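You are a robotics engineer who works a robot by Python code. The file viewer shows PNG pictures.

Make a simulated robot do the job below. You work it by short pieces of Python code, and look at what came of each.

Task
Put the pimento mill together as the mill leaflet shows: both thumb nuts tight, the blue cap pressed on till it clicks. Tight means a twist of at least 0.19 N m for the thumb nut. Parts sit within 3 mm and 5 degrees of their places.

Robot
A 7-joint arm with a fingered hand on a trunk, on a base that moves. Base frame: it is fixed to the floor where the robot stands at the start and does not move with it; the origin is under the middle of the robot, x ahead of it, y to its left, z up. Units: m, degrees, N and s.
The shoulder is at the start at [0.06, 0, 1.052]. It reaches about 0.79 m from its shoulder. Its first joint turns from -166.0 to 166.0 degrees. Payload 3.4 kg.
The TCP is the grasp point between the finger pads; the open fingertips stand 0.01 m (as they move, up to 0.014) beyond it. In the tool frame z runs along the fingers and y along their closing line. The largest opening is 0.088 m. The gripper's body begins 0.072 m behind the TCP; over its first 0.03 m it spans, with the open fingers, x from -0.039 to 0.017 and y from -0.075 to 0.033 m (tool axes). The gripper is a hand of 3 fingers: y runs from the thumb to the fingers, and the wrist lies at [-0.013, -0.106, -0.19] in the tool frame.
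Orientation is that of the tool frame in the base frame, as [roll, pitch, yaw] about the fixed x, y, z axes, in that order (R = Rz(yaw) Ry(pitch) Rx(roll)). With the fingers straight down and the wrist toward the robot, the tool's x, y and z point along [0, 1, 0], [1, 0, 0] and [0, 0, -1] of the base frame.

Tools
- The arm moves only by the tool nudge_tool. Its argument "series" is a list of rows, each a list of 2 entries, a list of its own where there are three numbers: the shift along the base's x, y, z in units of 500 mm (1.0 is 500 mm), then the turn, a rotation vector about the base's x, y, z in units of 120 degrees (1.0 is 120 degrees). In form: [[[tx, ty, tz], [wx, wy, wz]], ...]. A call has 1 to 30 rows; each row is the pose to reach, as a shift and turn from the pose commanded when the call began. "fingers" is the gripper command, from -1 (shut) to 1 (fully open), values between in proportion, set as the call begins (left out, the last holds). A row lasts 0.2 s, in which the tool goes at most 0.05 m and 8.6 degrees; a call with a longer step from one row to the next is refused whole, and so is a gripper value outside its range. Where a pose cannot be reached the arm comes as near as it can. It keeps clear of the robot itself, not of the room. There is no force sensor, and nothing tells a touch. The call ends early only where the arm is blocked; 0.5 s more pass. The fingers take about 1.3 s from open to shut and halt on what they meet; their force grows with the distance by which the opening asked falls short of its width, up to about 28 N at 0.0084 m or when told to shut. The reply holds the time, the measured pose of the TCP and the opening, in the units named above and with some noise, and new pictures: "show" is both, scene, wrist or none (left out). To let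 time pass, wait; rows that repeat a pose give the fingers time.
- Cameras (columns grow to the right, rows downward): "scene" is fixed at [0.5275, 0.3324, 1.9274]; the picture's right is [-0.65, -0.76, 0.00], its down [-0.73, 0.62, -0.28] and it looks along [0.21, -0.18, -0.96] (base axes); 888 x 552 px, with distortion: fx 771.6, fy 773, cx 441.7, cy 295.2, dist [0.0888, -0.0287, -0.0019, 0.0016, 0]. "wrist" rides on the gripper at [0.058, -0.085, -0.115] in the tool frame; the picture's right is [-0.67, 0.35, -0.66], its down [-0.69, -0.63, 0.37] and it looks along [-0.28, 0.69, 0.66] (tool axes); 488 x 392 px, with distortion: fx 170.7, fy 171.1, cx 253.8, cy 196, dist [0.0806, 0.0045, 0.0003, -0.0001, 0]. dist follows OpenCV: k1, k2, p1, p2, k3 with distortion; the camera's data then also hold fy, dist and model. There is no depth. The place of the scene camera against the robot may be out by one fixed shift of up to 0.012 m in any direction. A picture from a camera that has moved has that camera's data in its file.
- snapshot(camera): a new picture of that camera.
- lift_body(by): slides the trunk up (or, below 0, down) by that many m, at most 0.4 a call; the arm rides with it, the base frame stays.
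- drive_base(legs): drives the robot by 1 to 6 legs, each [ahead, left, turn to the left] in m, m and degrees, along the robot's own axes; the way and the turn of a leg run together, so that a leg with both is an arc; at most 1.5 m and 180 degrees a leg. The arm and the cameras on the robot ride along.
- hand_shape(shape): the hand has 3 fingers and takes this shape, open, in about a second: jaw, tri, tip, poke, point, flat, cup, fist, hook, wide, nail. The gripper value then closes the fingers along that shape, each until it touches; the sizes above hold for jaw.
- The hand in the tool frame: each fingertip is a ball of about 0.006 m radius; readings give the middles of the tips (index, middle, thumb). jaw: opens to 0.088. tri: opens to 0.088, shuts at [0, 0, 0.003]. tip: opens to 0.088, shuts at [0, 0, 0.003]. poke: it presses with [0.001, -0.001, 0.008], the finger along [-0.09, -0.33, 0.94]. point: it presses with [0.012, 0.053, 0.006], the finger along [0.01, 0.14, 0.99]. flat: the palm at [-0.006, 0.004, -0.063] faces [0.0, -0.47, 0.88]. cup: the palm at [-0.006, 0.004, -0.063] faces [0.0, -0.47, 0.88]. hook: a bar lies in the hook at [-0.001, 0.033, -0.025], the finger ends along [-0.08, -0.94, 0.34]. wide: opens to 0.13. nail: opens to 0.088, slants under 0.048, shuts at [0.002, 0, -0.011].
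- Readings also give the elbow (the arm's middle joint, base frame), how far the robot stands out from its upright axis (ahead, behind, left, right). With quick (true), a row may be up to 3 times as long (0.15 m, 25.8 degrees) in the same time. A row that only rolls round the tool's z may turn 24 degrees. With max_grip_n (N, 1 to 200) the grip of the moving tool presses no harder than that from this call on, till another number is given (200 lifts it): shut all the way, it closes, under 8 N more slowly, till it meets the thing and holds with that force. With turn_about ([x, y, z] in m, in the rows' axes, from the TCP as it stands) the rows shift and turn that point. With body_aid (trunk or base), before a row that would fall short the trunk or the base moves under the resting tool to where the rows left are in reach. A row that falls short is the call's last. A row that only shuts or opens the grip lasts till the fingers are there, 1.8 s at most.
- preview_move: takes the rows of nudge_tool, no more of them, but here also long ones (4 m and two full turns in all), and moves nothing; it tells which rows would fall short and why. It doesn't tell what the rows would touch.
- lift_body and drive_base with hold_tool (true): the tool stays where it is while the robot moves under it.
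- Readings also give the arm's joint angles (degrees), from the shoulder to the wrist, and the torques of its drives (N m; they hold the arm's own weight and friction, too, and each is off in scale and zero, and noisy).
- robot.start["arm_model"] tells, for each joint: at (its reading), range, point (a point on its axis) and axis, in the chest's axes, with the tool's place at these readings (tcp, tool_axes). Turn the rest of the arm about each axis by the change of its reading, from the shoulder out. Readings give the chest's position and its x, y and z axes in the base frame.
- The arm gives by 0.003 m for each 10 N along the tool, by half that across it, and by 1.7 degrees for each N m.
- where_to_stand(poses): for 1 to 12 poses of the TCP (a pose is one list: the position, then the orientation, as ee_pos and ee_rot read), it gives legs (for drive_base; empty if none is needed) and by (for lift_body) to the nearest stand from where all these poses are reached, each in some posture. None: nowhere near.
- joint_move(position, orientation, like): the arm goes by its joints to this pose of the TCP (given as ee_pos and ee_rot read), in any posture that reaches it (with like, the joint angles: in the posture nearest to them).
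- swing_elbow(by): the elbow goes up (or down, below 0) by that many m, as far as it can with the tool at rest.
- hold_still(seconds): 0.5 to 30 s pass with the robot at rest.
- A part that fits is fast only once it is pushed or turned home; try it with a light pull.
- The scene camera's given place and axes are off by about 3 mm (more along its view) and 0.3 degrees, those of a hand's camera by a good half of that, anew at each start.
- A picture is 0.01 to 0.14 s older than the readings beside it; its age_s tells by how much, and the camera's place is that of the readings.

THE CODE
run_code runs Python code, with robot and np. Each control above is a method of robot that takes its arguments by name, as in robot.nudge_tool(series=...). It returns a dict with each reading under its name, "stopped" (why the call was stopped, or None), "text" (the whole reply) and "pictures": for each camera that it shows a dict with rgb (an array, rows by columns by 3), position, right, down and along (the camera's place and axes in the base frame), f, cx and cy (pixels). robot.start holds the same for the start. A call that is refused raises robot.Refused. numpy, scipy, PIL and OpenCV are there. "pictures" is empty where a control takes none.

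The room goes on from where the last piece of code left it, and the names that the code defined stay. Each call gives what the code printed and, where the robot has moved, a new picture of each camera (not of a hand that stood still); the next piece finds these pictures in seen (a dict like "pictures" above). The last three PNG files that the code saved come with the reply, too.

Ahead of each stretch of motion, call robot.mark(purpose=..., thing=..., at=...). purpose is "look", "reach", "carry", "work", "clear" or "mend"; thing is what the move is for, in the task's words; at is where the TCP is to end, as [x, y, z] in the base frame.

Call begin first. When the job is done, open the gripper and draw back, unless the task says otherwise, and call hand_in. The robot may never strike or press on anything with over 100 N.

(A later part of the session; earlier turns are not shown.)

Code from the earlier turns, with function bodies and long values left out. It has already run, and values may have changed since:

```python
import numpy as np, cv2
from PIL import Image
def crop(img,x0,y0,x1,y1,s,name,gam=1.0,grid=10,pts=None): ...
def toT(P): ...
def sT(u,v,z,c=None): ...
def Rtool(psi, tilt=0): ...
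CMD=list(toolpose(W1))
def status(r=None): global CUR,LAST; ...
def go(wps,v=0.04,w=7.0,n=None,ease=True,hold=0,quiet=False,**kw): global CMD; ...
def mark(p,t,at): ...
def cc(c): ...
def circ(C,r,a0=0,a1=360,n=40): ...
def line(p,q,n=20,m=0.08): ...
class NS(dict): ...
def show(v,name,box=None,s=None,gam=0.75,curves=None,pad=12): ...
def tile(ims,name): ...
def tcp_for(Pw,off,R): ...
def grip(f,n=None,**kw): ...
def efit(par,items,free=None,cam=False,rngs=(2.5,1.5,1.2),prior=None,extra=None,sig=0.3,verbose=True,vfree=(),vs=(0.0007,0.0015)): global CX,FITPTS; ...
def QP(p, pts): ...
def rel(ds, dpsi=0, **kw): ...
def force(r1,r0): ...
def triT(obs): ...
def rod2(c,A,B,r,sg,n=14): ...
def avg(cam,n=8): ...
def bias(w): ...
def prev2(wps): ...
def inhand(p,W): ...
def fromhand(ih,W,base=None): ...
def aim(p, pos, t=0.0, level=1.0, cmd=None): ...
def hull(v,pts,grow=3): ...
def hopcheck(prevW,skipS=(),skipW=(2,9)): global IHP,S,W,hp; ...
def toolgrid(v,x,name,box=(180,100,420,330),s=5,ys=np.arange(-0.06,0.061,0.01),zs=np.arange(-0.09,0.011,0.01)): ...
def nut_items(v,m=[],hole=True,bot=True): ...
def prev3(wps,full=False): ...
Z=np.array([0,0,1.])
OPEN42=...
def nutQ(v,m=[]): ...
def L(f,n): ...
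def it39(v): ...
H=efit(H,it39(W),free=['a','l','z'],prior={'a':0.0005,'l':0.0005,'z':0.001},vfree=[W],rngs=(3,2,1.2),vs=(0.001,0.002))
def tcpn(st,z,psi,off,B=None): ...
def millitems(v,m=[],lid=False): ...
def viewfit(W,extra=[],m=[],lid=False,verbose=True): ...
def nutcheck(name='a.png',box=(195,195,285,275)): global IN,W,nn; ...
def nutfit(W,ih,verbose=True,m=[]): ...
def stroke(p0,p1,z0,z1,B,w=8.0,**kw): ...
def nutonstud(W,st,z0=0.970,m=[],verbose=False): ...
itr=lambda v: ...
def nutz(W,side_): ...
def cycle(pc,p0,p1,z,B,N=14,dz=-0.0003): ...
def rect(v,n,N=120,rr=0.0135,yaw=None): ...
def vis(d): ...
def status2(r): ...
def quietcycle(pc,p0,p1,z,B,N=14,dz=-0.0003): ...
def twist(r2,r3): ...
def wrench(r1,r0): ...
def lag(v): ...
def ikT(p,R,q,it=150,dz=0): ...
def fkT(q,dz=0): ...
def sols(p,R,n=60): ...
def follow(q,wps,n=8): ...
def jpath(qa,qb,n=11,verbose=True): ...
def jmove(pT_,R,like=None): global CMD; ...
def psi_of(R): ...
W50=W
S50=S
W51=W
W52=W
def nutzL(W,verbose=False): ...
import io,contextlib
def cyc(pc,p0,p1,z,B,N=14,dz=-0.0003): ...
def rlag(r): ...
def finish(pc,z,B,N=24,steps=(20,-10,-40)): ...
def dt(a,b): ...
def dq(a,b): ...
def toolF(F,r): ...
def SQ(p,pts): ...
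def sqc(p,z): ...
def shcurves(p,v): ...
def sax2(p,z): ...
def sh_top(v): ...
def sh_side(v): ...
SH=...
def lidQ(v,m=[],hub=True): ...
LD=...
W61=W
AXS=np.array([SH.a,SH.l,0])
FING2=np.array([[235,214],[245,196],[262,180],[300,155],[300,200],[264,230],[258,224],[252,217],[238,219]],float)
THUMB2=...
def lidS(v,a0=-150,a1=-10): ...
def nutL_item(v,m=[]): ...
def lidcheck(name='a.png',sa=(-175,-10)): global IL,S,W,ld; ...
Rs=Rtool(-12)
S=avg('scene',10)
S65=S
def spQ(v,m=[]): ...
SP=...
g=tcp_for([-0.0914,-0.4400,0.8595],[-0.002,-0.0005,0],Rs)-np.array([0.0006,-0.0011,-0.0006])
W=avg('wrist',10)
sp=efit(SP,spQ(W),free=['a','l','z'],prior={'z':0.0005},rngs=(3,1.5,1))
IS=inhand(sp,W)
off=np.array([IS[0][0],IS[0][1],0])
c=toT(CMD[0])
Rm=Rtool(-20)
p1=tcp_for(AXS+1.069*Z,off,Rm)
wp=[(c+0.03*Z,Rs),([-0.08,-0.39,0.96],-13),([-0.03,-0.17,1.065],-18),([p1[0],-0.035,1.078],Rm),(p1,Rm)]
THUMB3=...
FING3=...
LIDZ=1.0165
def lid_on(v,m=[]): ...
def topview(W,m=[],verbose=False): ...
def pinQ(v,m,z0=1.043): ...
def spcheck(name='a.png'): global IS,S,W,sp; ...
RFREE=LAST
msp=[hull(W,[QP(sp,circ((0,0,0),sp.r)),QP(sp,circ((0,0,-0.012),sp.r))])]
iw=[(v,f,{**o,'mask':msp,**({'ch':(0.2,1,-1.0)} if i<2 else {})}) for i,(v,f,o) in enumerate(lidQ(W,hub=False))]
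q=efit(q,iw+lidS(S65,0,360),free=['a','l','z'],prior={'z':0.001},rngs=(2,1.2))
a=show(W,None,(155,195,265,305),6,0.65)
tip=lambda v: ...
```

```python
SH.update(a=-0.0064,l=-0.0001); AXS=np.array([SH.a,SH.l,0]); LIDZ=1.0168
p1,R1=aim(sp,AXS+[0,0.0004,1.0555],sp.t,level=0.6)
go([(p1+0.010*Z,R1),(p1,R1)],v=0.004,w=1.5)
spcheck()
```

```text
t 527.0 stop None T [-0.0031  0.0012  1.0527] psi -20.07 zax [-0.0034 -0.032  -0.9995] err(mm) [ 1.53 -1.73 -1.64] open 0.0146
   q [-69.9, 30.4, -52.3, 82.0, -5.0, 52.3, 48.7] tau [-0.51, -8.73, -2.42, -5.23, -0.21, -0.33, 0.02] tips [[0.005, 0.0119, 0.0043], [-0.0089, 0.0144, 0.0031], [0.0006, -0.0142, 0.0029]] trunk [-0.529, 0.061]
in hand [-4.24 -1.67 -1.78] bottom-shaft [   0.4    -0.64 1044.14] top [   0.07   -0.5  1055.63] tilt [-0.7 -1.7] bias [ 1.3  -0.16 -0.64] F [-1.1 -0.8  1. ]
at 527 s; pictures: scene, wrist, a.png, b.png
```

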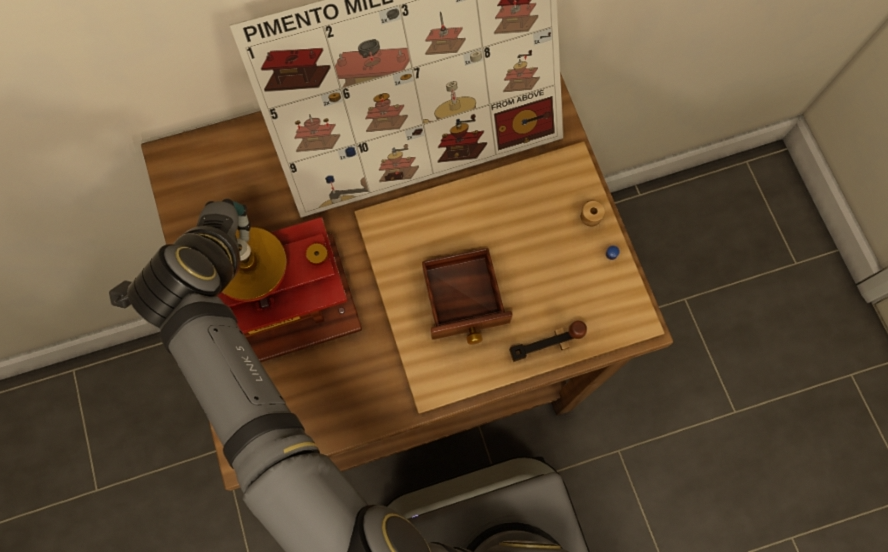

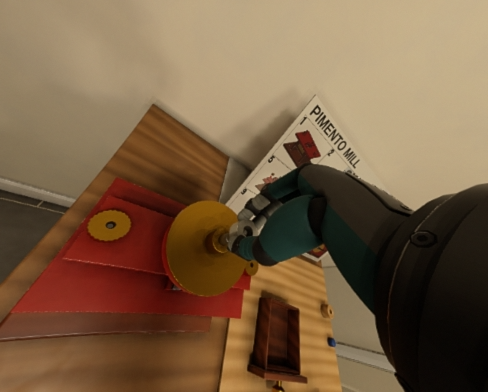

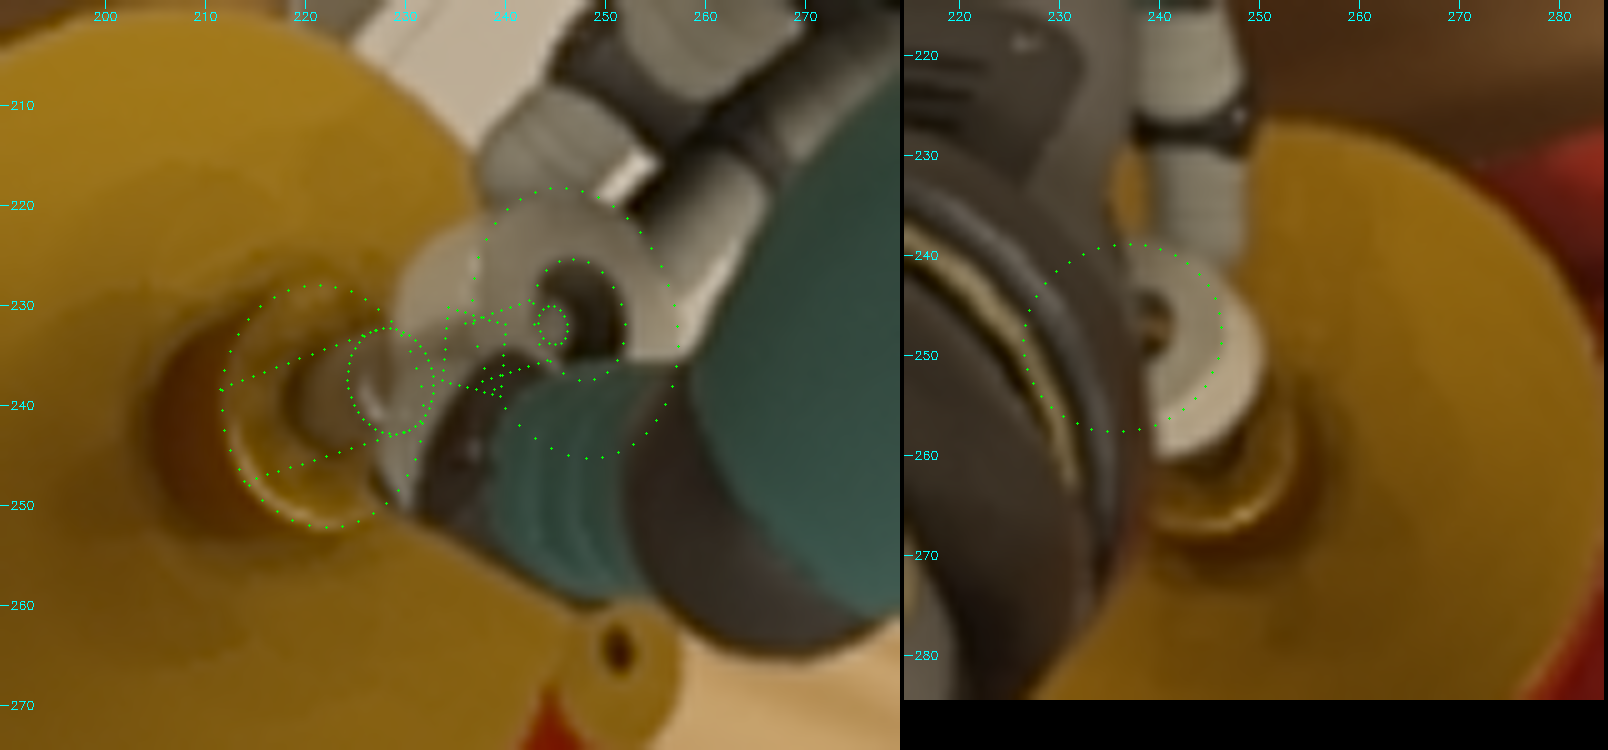

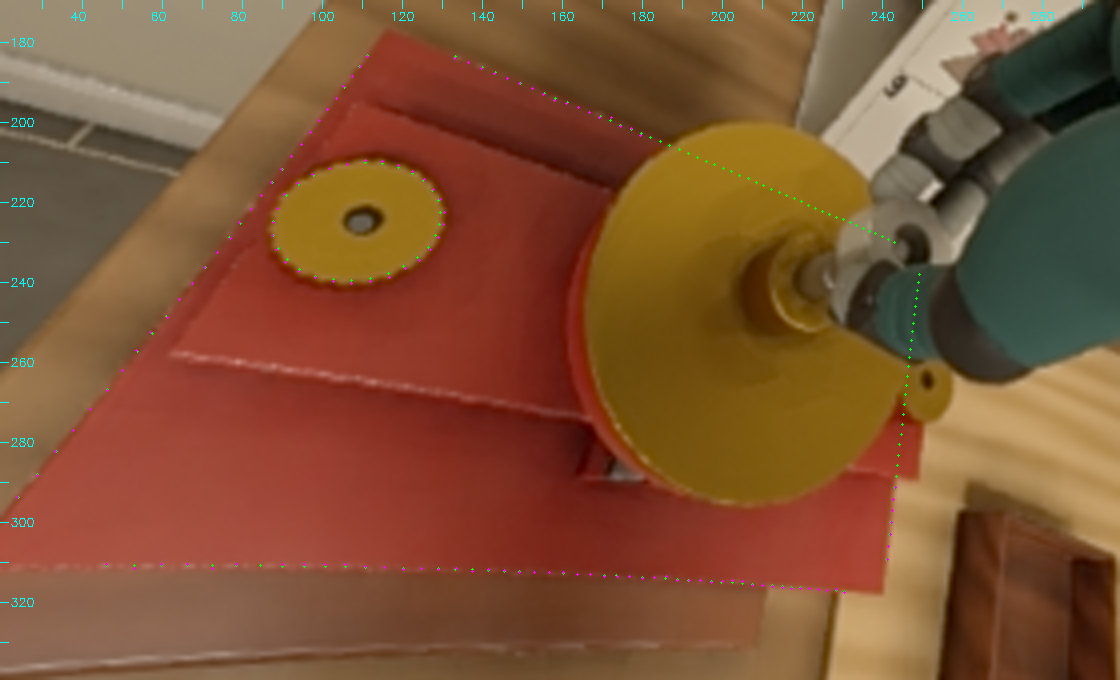

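```python
def spS(v): 
    o={'ch':(0,0,1),'minG':3}
    return [(v,lambda p,c:QP(p,circ((0,0,-p.h),p.r,-165,-85,14)),o),(v,lambda p,c:QP(p,circ((0,0,0),p.rh,-150,-50,8)),o),(v,lambda p,c:QP(p,circ((0,0,0),p.r,-65,-50,4)),{**o,'w':.5})]
SP['h']=0.0115; sp['h']=0.0115
sp=efit(sp,spQ(W)+spS(S),free=['a','l','z','rx','ry'],prior={'a':0.001,'l':0.001,'z':0.001,'rx':0.04,'ry':0.04},rngs=(2,1.2)); IS=inhand(sp,W)
print('in hand',np.round(IS[0]*1e3,2),'bottom-shaft',np.round((QP(sp,[0,0,-0.0115])-AXS)*1e3,2),'top',np.round((QP(sp,[0,0,0])-AXS)*1e3,2),'tilt',np.round(np.degrees([sp.rx,sp.ry]),1))
tile([show(W,None,(215,210,270,255),16,0.8),show(S,None,(225,230,262,268),18,0.9)],'a.png')
```

```text
cost 18.6 a=-0.0055(0.19) l=-0.0017(0.15) z=1.0543(0.23) rx=-0.0518(16.24) ry=-0.0163(24.29)
res 0:10/-0.05/0.42 1:9/-0.45/0.14 2:13/-0.11/0.18 3:6/0.39/0.33 4:14/-0.27/0.08 5:8/0.17/0.27 6:4/0.11/0.22
in hand [-4.97 -0.54 -0.39] bottom-shaft [   1.06   -2.2  1042.78] top [   0.88   -1.6  1054.27] tilt [-3.  -0.9]
at 527 s; pictures: a.png
```

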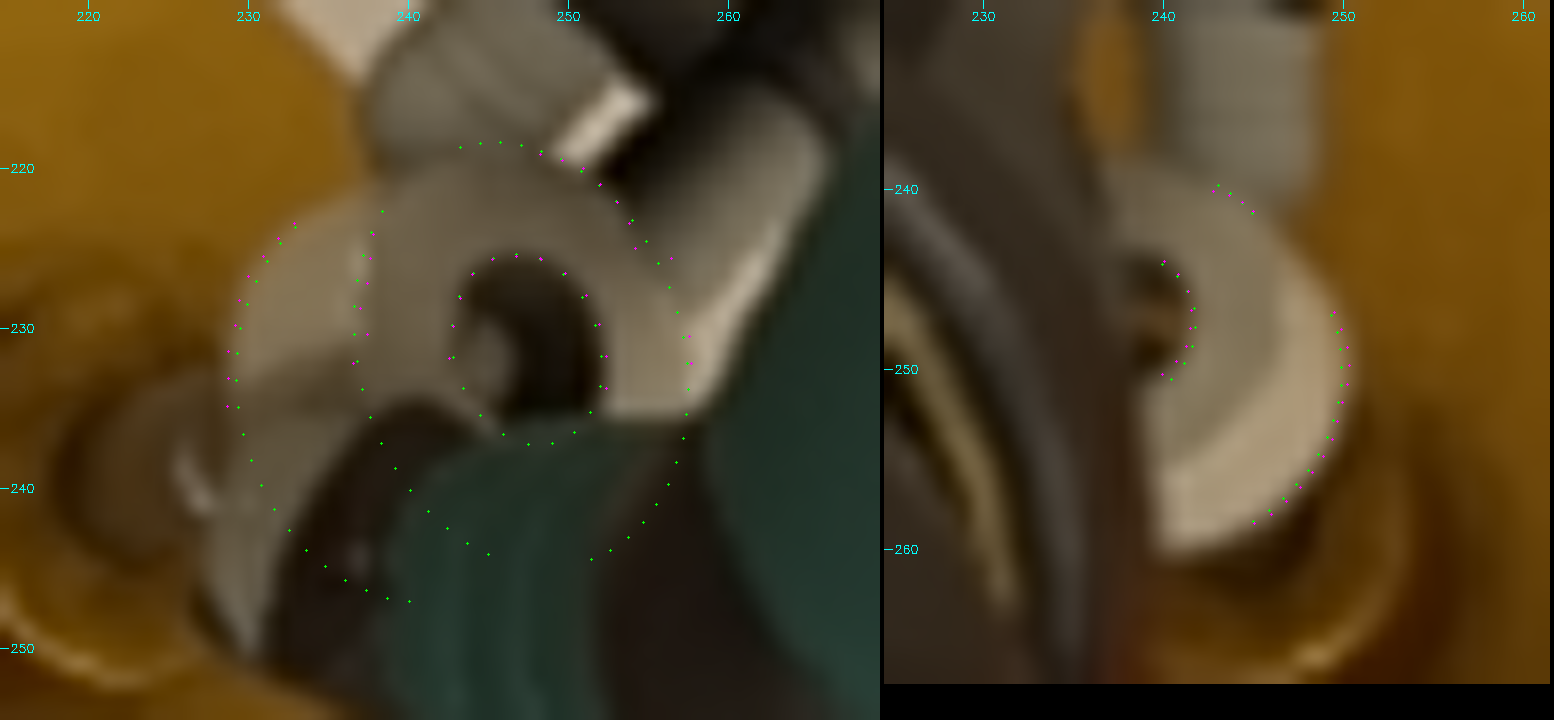

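```python
p1,R1=aim(sp,AXS+[0.0,0.0,1.0545],sp.t,level=0.65)
go([(p1,R1),(p1-0.008*Z,R1)],v=0.002,w=1.0)
def spcheck2(name='a.png'):
    global sp,IS
    with contextlib.redirect_stdout(io.StringIO()): spcheck(None or 'c.png')
    sp=efit(sp,spQ(W)+spS(S),free=['a','l','z','rx','ry'],prior={'a':0.001,'l':0.001,'z':0.001,'rx':0.04,'ry':0.04},rngs=(2,1.2),verbose=False); IS=inhand(sp,W)
    print('in hand',np.round(IS[0]*1e3,2),'bottom-shaft',np.round((QP(sp,[0,0,-0.0115])-AXS)*1e3,2),'top',np.round((QP(sp,[0,0,0])-AXS)*1e3,2),'tilt',np.round(np.degrees([sp.rx,sp.ry]),1),'bias',np.round(bias(W)*1e3,2),'F',np.round(force(LAST,RFREE)[0],1))
    tile([show(W,None,(205,205,275,260),13,0.8),show(S,None,(222,230,265,275),16,0.9)],name)
spcheck2()
```

```text
t 528.8 stop None T [-0.005   0.0048  1.0459] psi -20.01 zax [-0.022  -0.005  -0.9997] err(mm) [ 0.51  0.23 -0.85] open 0.0146
   q [-68.9, 30.1, -51.2, 82.8, -3.5, 51.6, 48.3] tau [-0.79, -9.47, -2.53, -5.1, -0.23, -0.31, 0.1] tips [[0.005, 0.0119, 0.0043], [-0.0089, 0.0144, 0.0031], [0.0006, -0.0142, 0.0029]] trunk [-0.529, 0.061]
in hand [-5.25 -0.03  0.18] bottom-shaft [  -0.29   -0.   1034.36] top [   0.      0.06 1045.85] tilt [-0.3  1.4] bias [ 0.93  0.35 -0.79] F [ 1.  -0.3 -0.6]
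at 529 s; pictures: scene, wrist, c.png, b.png, a.png
```

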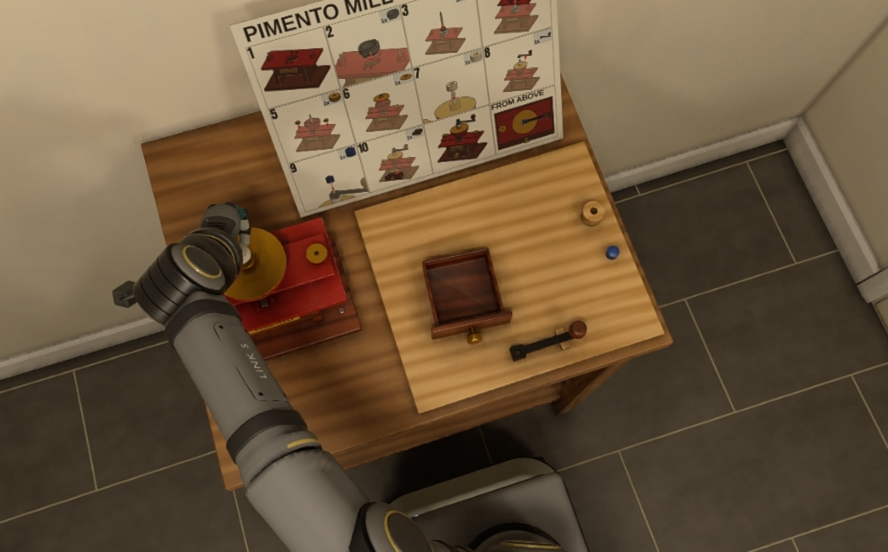

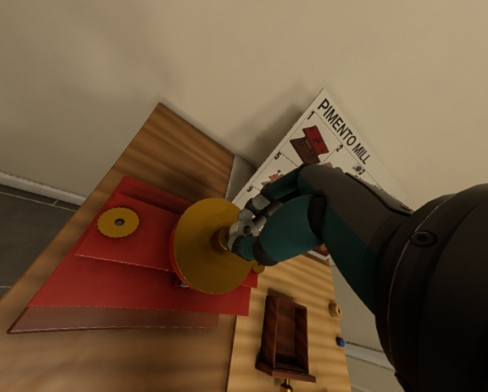

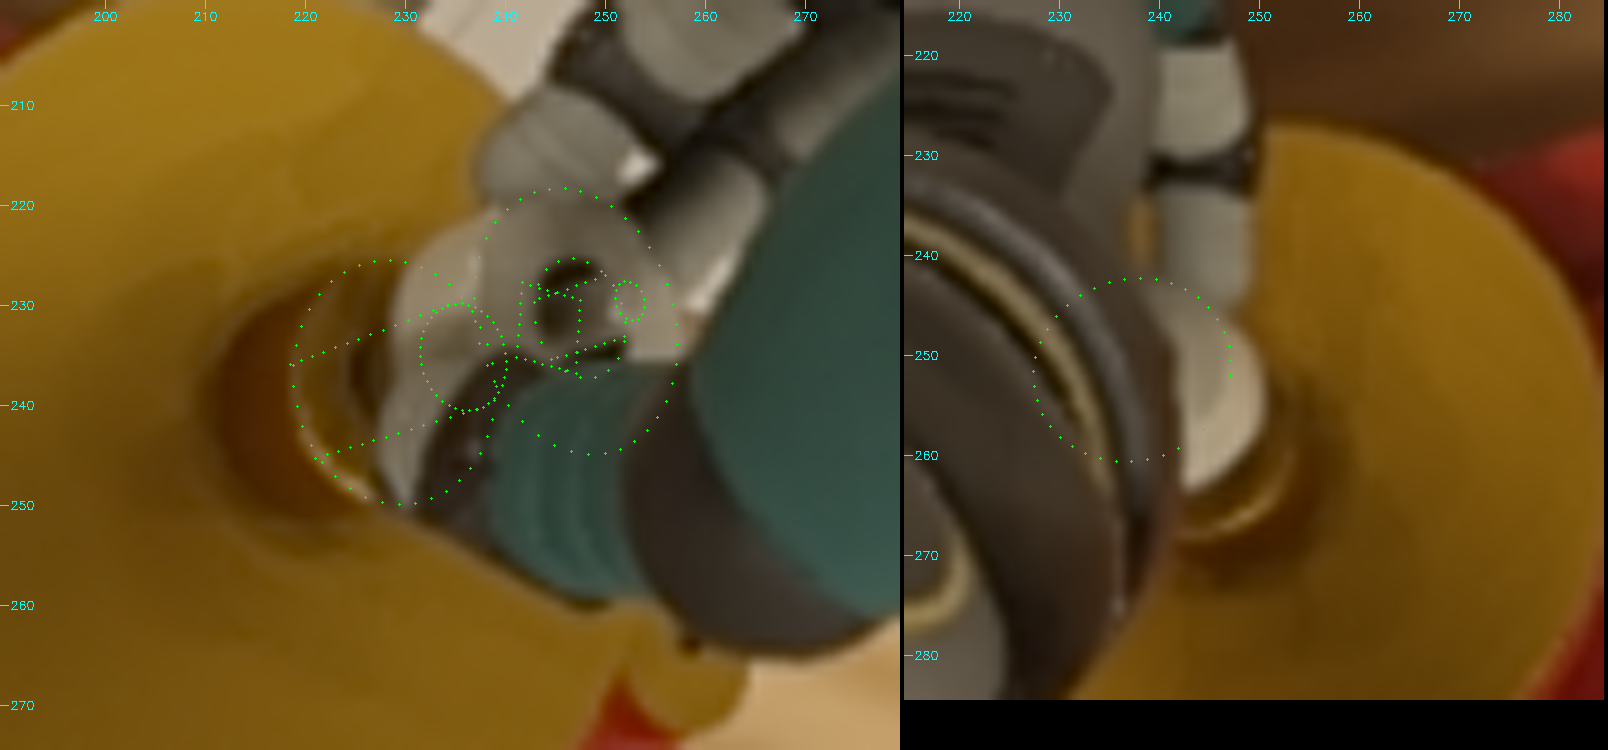

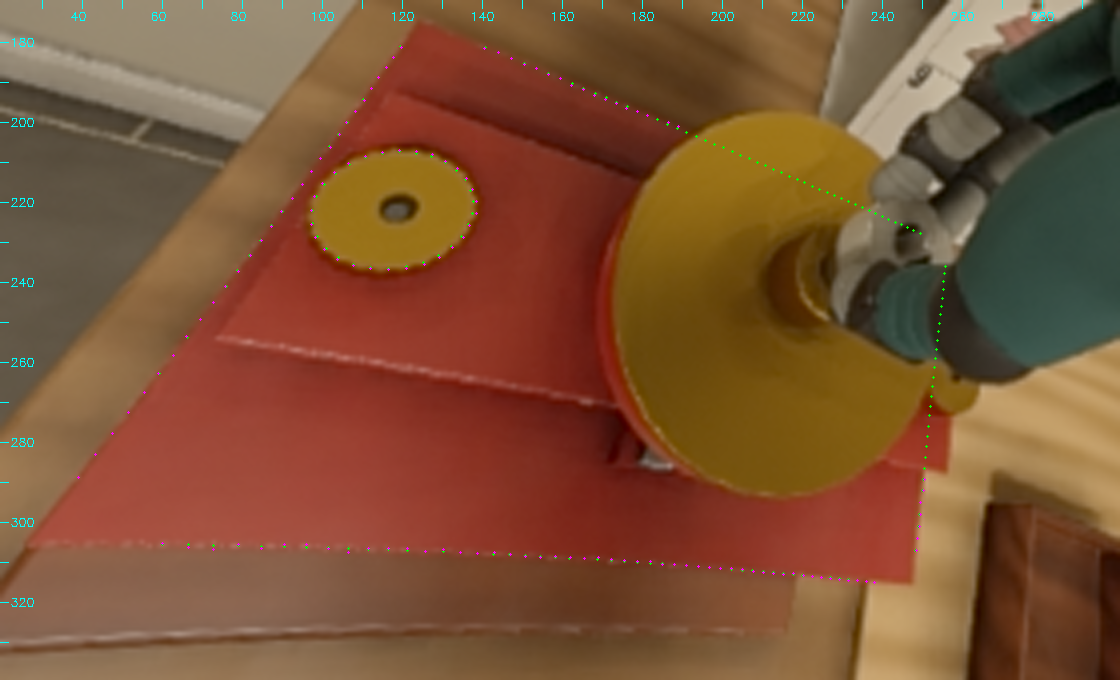

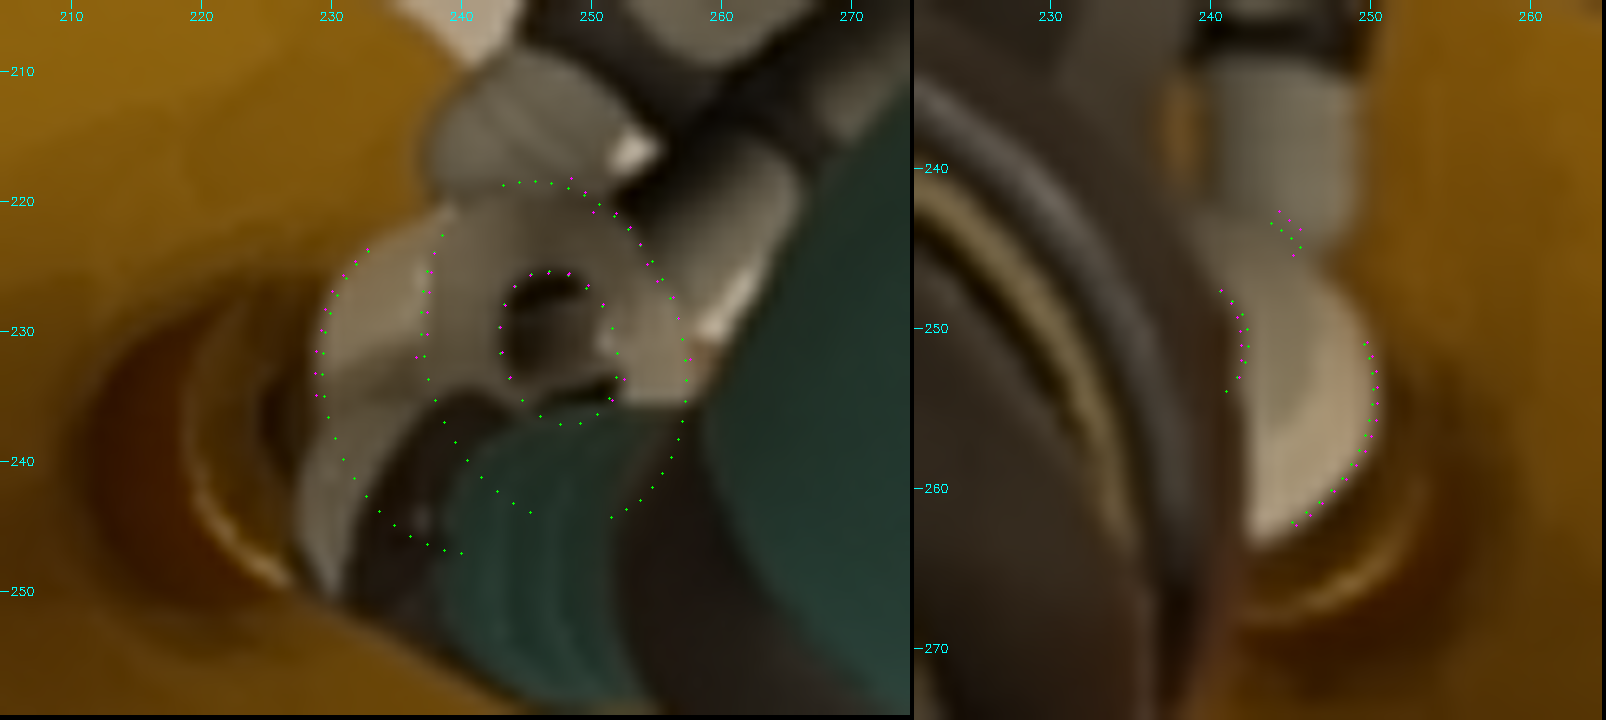

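```python
rel([[0,0,-0.0184]],v=0.004)
spcheck2()
```

```text
t 530.3 stop None T [-0.0036  0.0044  1.0276] psi -19.99 zax [-0.0198 -0.0009 -0.9998] err(mm) [ 1.89 -0.12 -0.76] open 0.0142
   q [-68.9, 31.1, -50.8, 85.0, -3.3, 48.8, 49.1] tau [-0.26, -8.66, -2.33, -4.73, -0.19, -0.36, 0.05] tips [[0.0045, 0.0113, 0.0037], [-0.01, 0.0144, 0.0033], [0.0006, -0.0142, 0.0029]] trunk [-0.529, 0.061]
   moved(mm) [  1.38  -0.35 -18.31]
in hand [-5.76 -1.11  0.34] bottom-shaft [  -0.57    0.   1016.03] top [  -0.76   -0.37 1027.52] tilt [ 1.9 -1. ] bias [ 1.35  0.04 -0.58] F [-1.  -0.4  1.7]
at 530 s; pictures: scene, wrist, c.png, b.png, a.png
```

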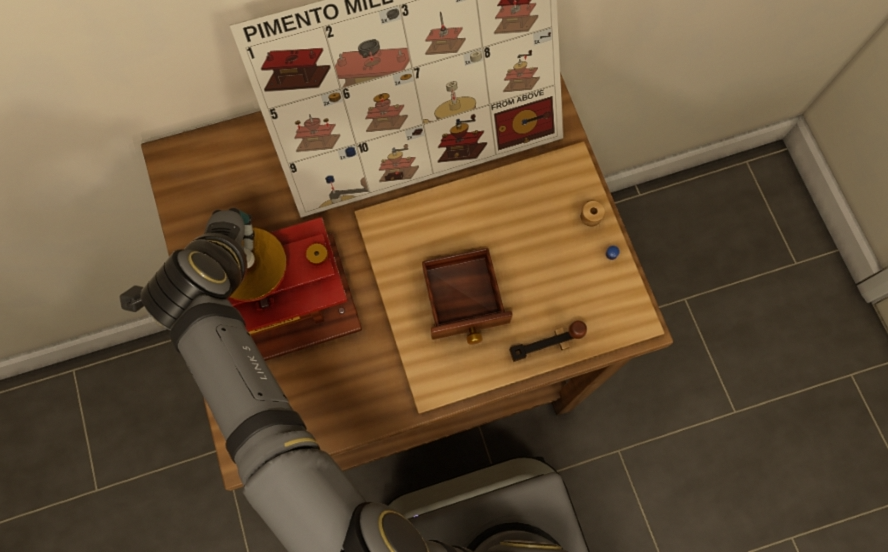

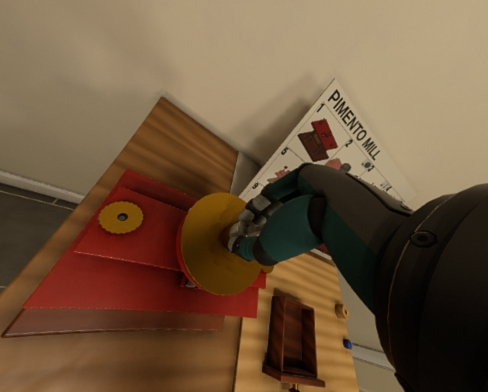

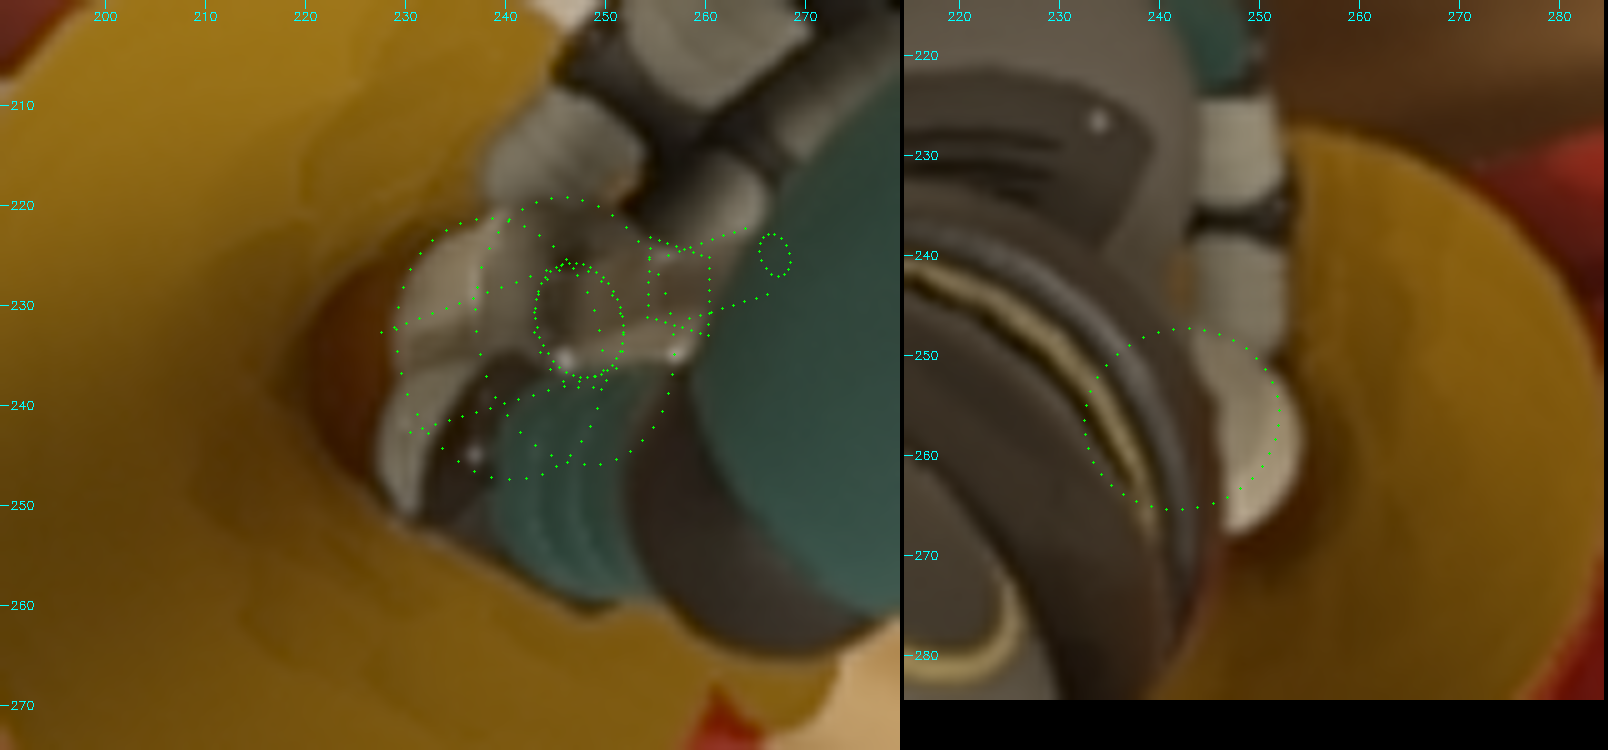

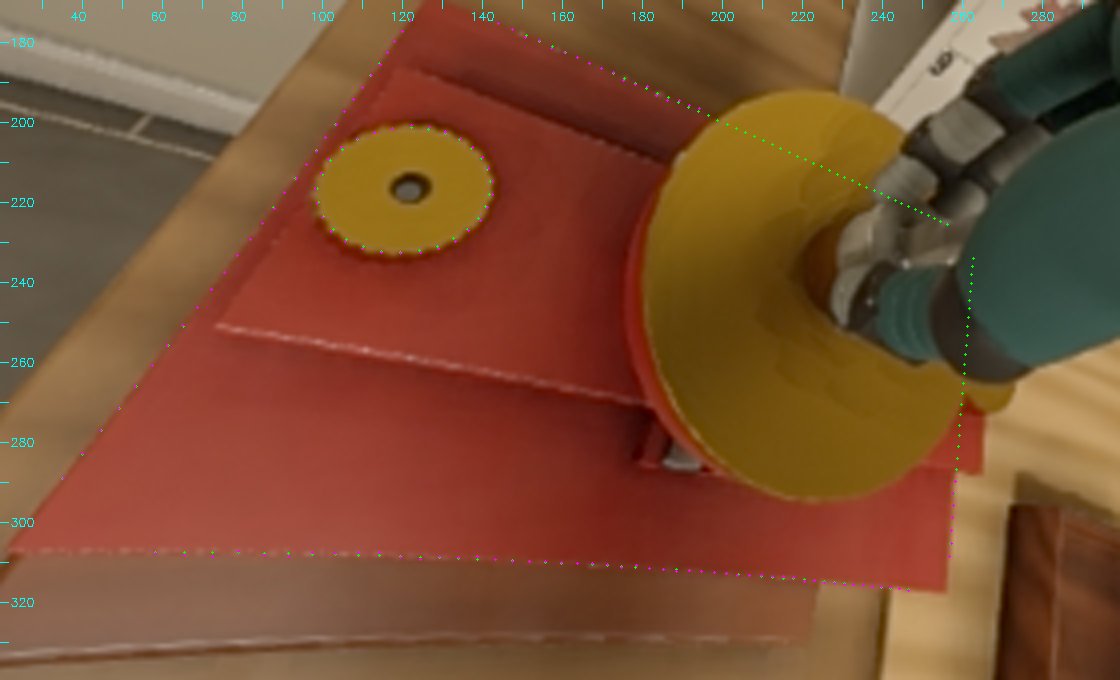

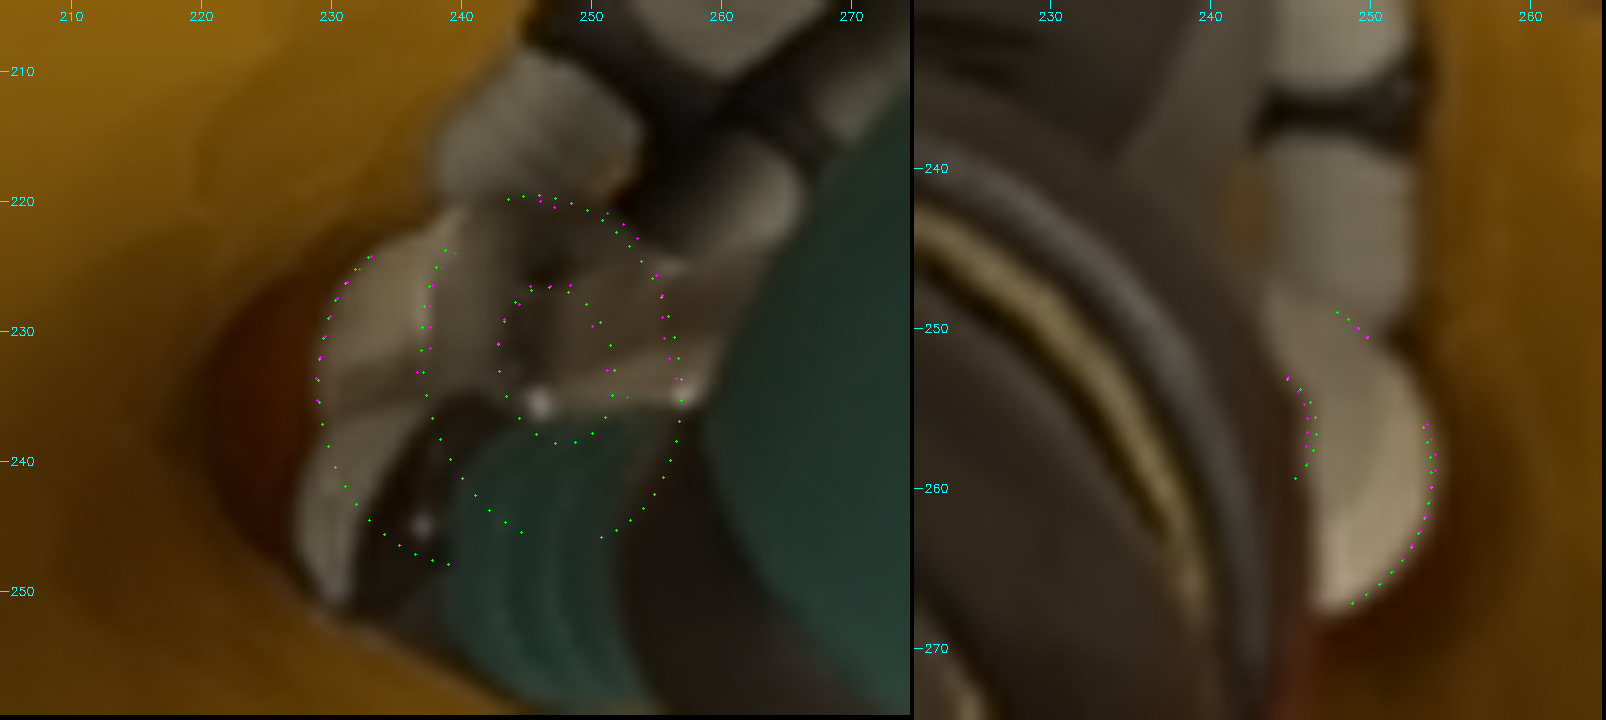

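```python
tile([crop(W50,15,160,165,275,7,None,0.45),crop(S50,500,310,600,375,8,None,0.6)],'a.png')
crop(W51,0,95,200,260,7,'b.png',0.42)
tile([crop(W52,0,70,110,150,8,None,0.38),crop(W61,215,85,335,190,8,None,0.7)],'c.png')
```

```text
at 530 s; pictures: a.png, b.png, c.png
```

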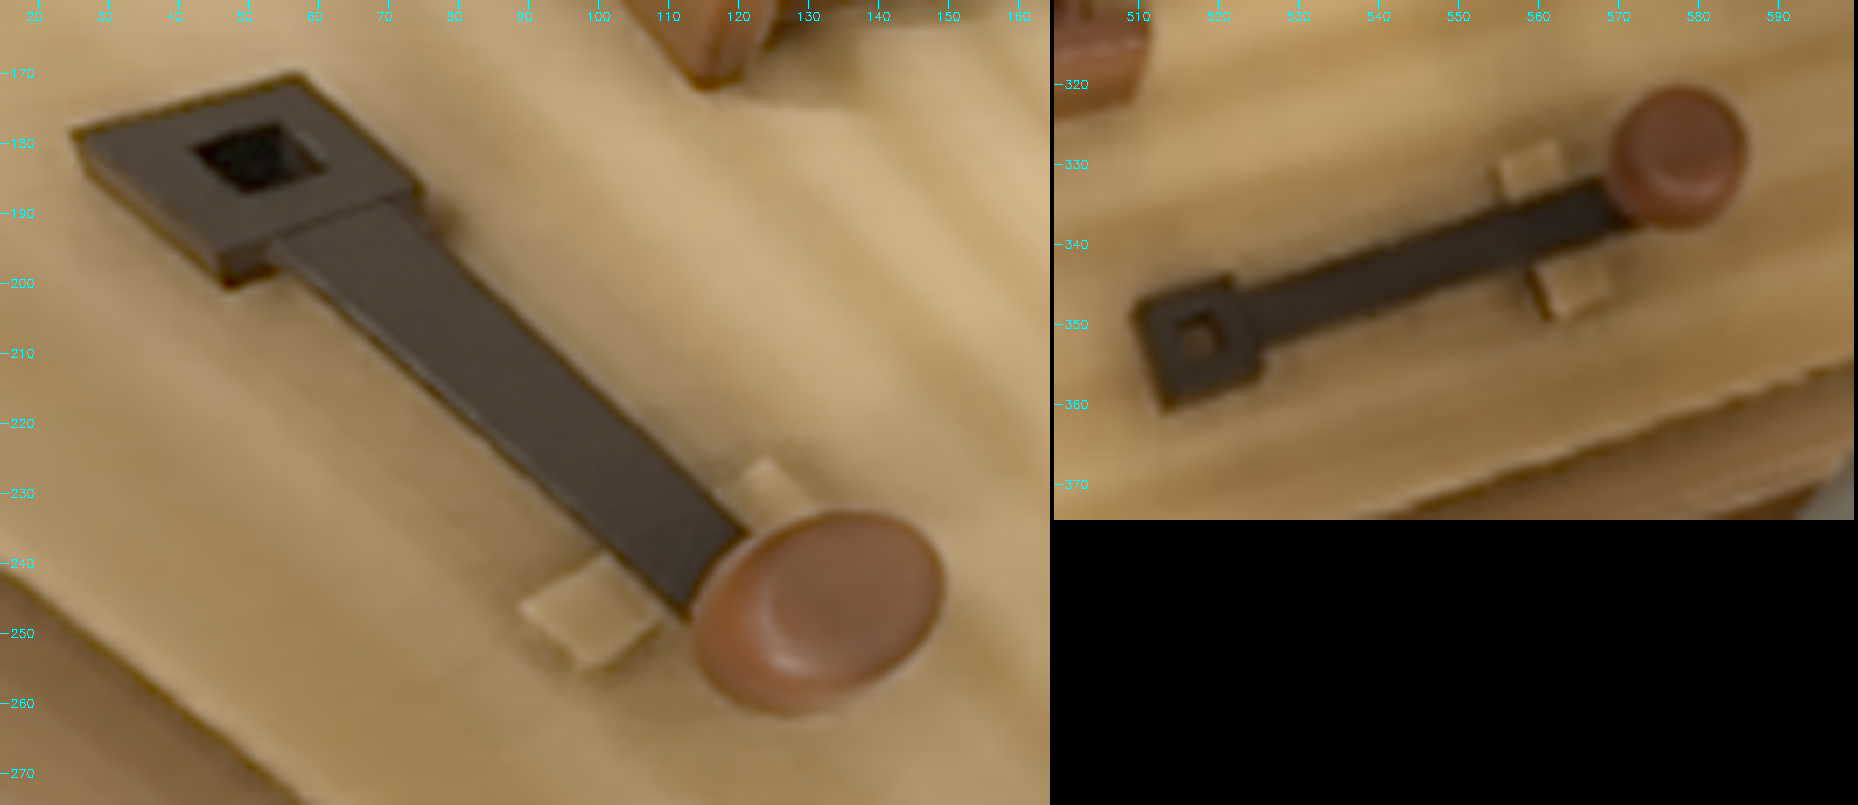

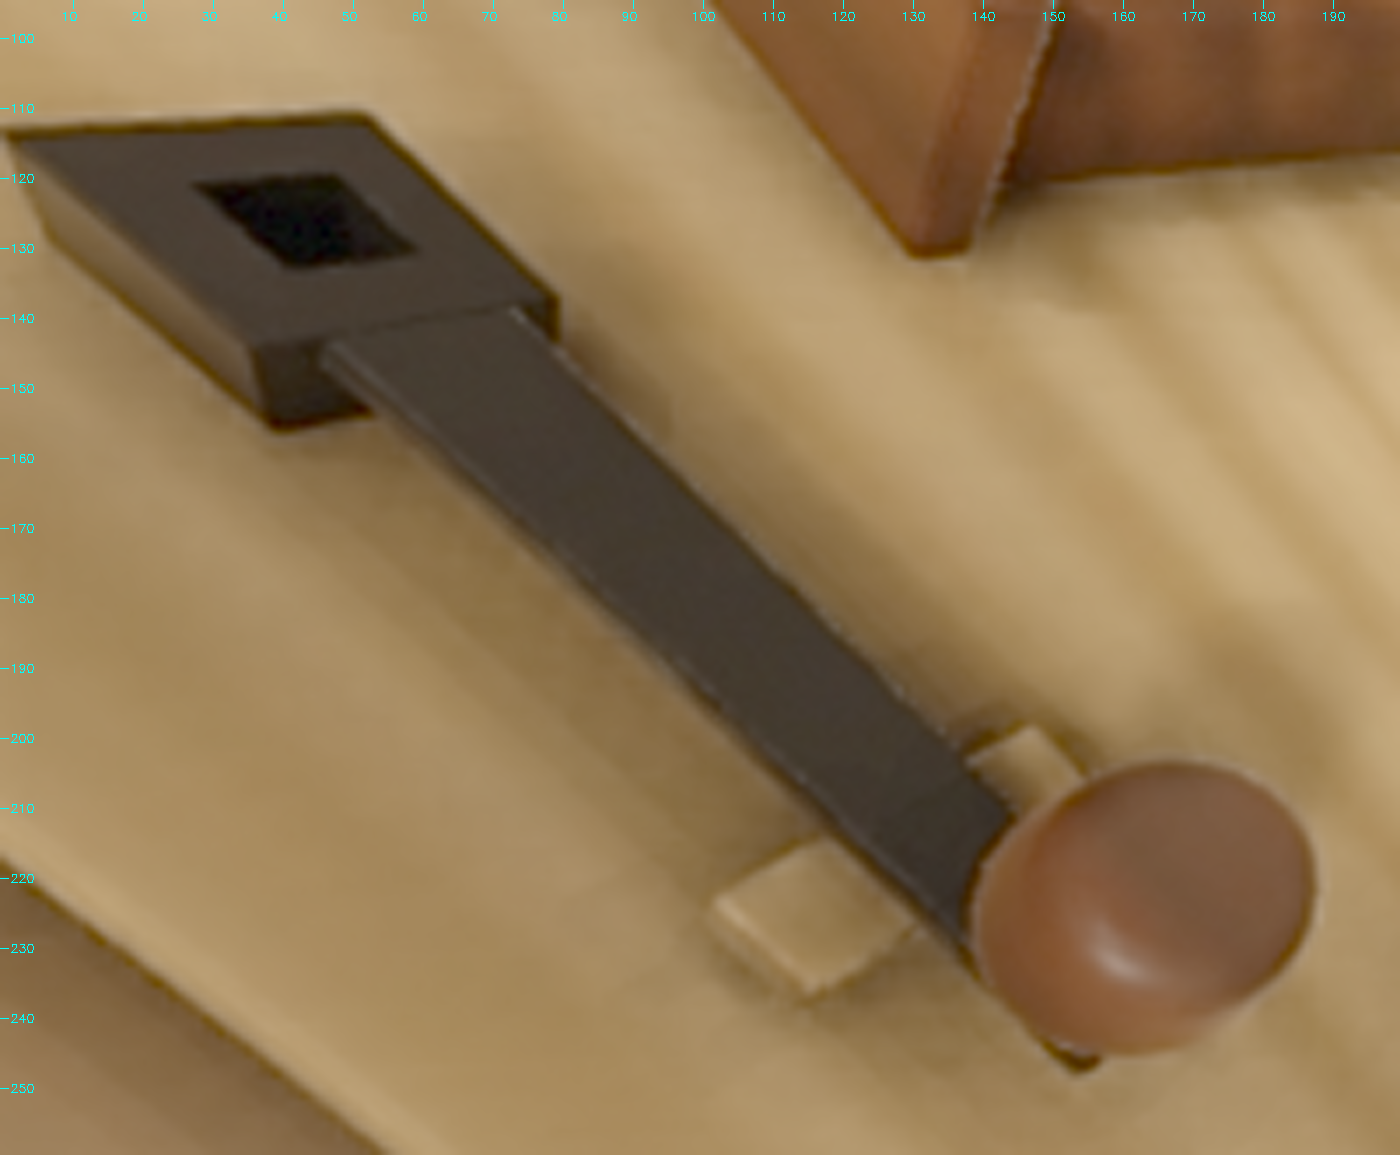

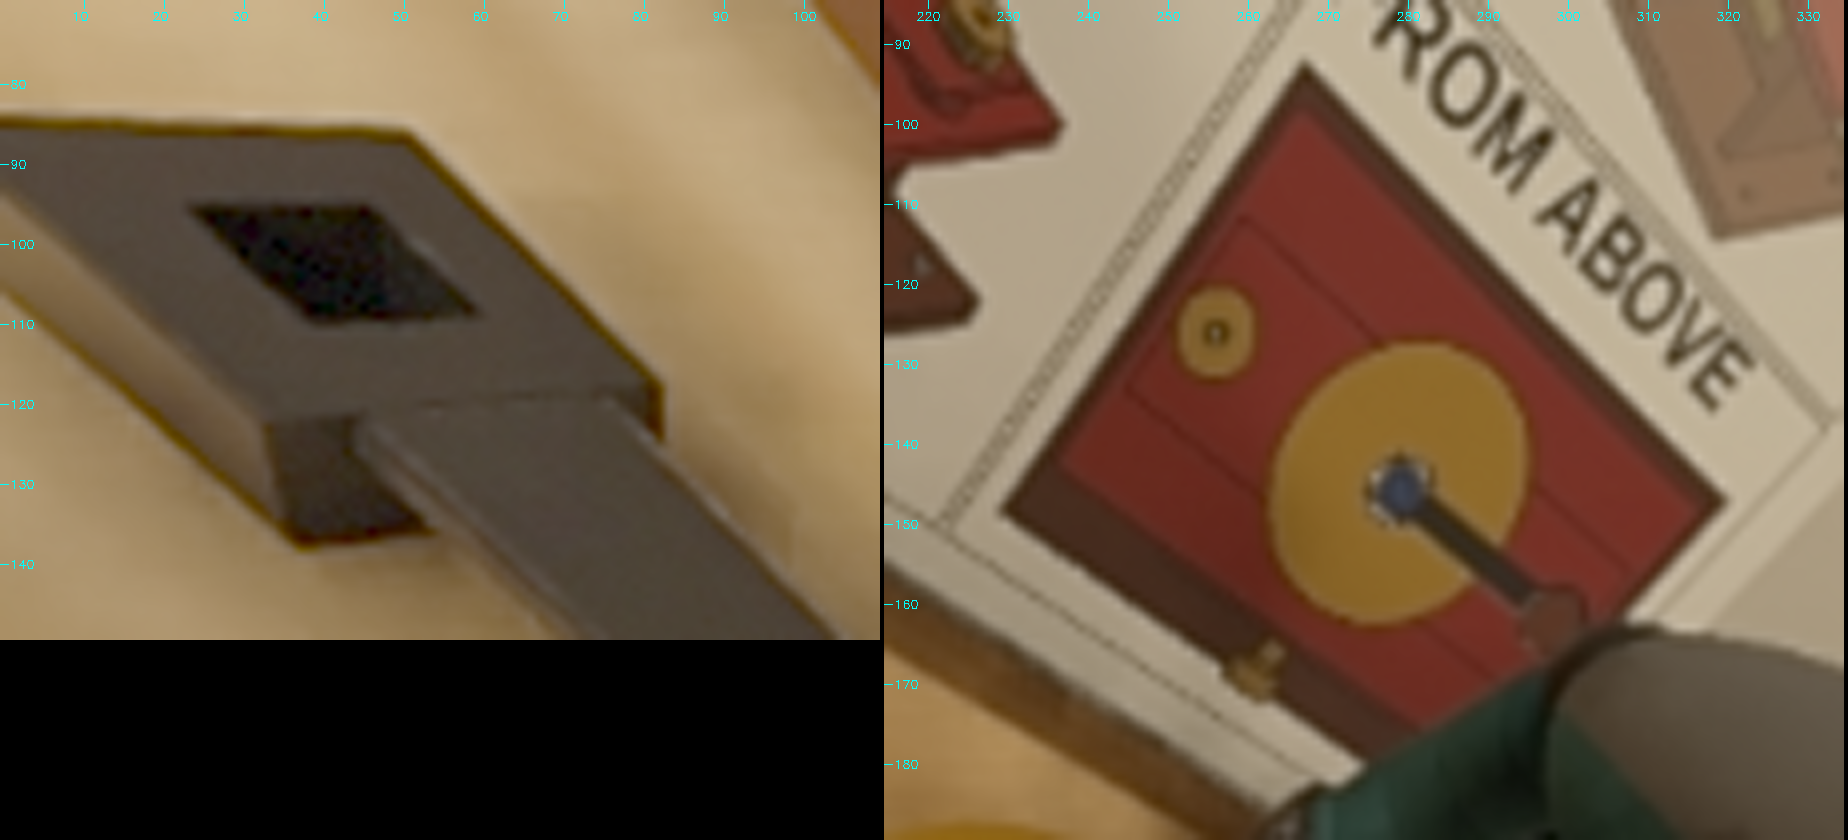

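```python
print(triT([(W50,51.5,182),(W51,43.3,125.8),(W52,41.2,102.2),(S50,517.3,352)]))
print(triT([(W50,136,244),(W51,169,219),(S50,578,328)]))
print('bottom corner',triT([(W50,47.5,200.7),(W51,39.5,156),(W52,36.8,138)]),'top corner',triT([(W51,35.5,144),(W52,32.8,122.3),(W50,45.7,196)]))
print('arm end',sT(154,247.5,0.858,cc(W51)))
CK=NS(dict(a=-0.196,l=-0.309,z=0.8615,t=0.0,rx=0,ry=0,hb=0.0098,hh=0.012,ho=0.0039,aw=0.006,at=0.005,az=-0.0005,kl=0.083,kz=0.033,kr=0.012))
def ckQ(v,m=[],near_side=True,arm=(0.014,0.06)):
    o={'mask':m}; C=toT(v['position'])
    def E(f,n=10): return lambda p,c:QP(p,line(*f(p),n,0.12))
    it=[(v,E(lambda p:((p.hb,p.hb,0),(p.hb,-p.hb,0))),o),(v,E(lambda p:((p.hb,p.hb,0),(-p.hb,p.hb,0))),o)]
    it+=[(v,E(lambda p,i=i:(np.array([(1,1),(-1,1),(-1,-1),(1,-1)][i]+(0,))*p.ho,np.array([(1,1),(-1,1),(-1,-1),(1,-1)][(i+1)%4]+(0,))*p.ho),6),{**o,'minG':1.5}) for i in range(4)]
    it+=[(v,E(lambda p:((p.aw,-arm[0],p.az),(p.aw,-arm[1],p.az)),20),o)]
    if near_side: it+=[(v,E(lambda p:((-p.hb,p.hb,-p.hh),(-p.hb,-p.hb,-p.hh))),o),(v,E(lambda p:((-p.aw,-0.02,p.az-p.at),(-p.aw,-arm[1],p.az-p.at)),20),o),(v,E(lambda p:((-p.hb,-p.hb,-p.hh),(-0.003,-p.hb,-p.hh)),4),o)]
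    return it
p,_=triT([(W50,51.5,182),(W51,43.3,125.8),(W52,41.2,102.2),(S50,517.3,352)]); CK.update(a=p[0],l=p[1],z=p[2])
for v in(W50,W51,W52): v['mask']=[OPEN42]
def ckS(v):
    def E(f,n=10): return lambda p,c:QP(p,line(*f(p),n,0.12))
    return [(v,E(lambda p:((p.hb,p.hb,0),(p.hb,-p.hb,0))),{}),(v,E(lambda p:((-p.hb,p.hb,0),(-p.hb,-p.hb,0))),{}),(v,E(lambda p:((p.aw,-0.014,p.az),(p.aw,-0.055,p.az)),20),{}),(v,E(lambda p:((-p.aw,-0.014,p.az),(-p.aw,-0.055,p.az)),20),{})]
CK=efit(CK,ckQ(W50)+ckQ(W51)+ckQ(W52)+ckS(S50),free=['a','l','z','t','hb','hh','ho','aw','at'],prior={'t':0.1,'at':0.002},vfree=[W50,W51,W52],rngs=(4,2.5,1.2))
tile([show(W51,None,(0,100,160,250),6,0.42),show(W50,None,(15,160,130,260),8,0.45)],'a.png')
```

```text
(array([-0.194 , -0.3102,  0.8603]), [array([-0.63, -0.05]), array([0.29, 0.37]), array([-2.01, -0.17]), array([-0.05, -0.61])])
(array([-0.1935, -0.3954,  0.8931]), [array([-1.3 ,  0.29]), array([0.92, 0.31]), array([-0.13, -0.36])])
bottom corner (array([-0.2023, -0.3193,  0.8463]), [array([-0.05, -0.02]), array([0.7 , 0.21]), array([-0.72, -0.22])]) top corner (array([-0.2031, -0.3205,  0.8614]), [array([1.11, 0.38]), array([-1.66, -0.52]), array([ 0.19, -0.05])])
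arm end [-0.1989 -0.4039  0.858 ]
cost 37.2 a=-0.1941(0.26) l=-0.3097(0.92) z=0.8589(1.53) t=0.0040(1.50) hb=0.0093(0.09) hh=0.0143(0.22) ho=0.0040(0.04) aw=0.0058(0.06) at=0.0037(0.35)
res 0:10/0.04/0.08 1:10/0.06/0.05 2:6/-0.09/0.16 3:6/-0.01/0.14 4:6/-0.03/0.08 5:6/0.23/0.12 6:20/0.05/0.07 7:10/-0.03/0.04 8:20/0.01/0.11 9:3/0.12/0.03 10:10/0.08/0.04 11:10/0.09/0.14 12:6/-0.08/0.11 13:6/0.08/0.09 14:6/0.02/0.14 15:6/0.01/0.15 16:20/-0.05/0.16 17:10/-0.02/0.05 18:16/0.10/0.44 19:4/0.10/0.17 20:10/0.06/0.05 21:9/0.12/0.14 22:6/-0.17/0.03 23:6/0.06/0.08 24:6/0.02/0.14 25:6/0.01/0.13 26:20/-0.04/0.11 27:10/-0.02/0.07 28:20/0.01/0.10 29:4/-0.03/0.05 30:10/0.08/0.31 32:20/0.06/0.07 33:20/-0.24/0.20
  view d (T, mm, mrad) [-0.72  0.26 -0.09] [ 0.33  0.24 -0.95]
  view d (T, mm, mrad) [-0.53 -0.31  0.06] [-0.26 -0.07  1.28]
  view d (T, mm, mrad) [-1.17  0.03 -0.32] [-0.08 -0.1   0.63]
at 530 s; pictures: a.png
```

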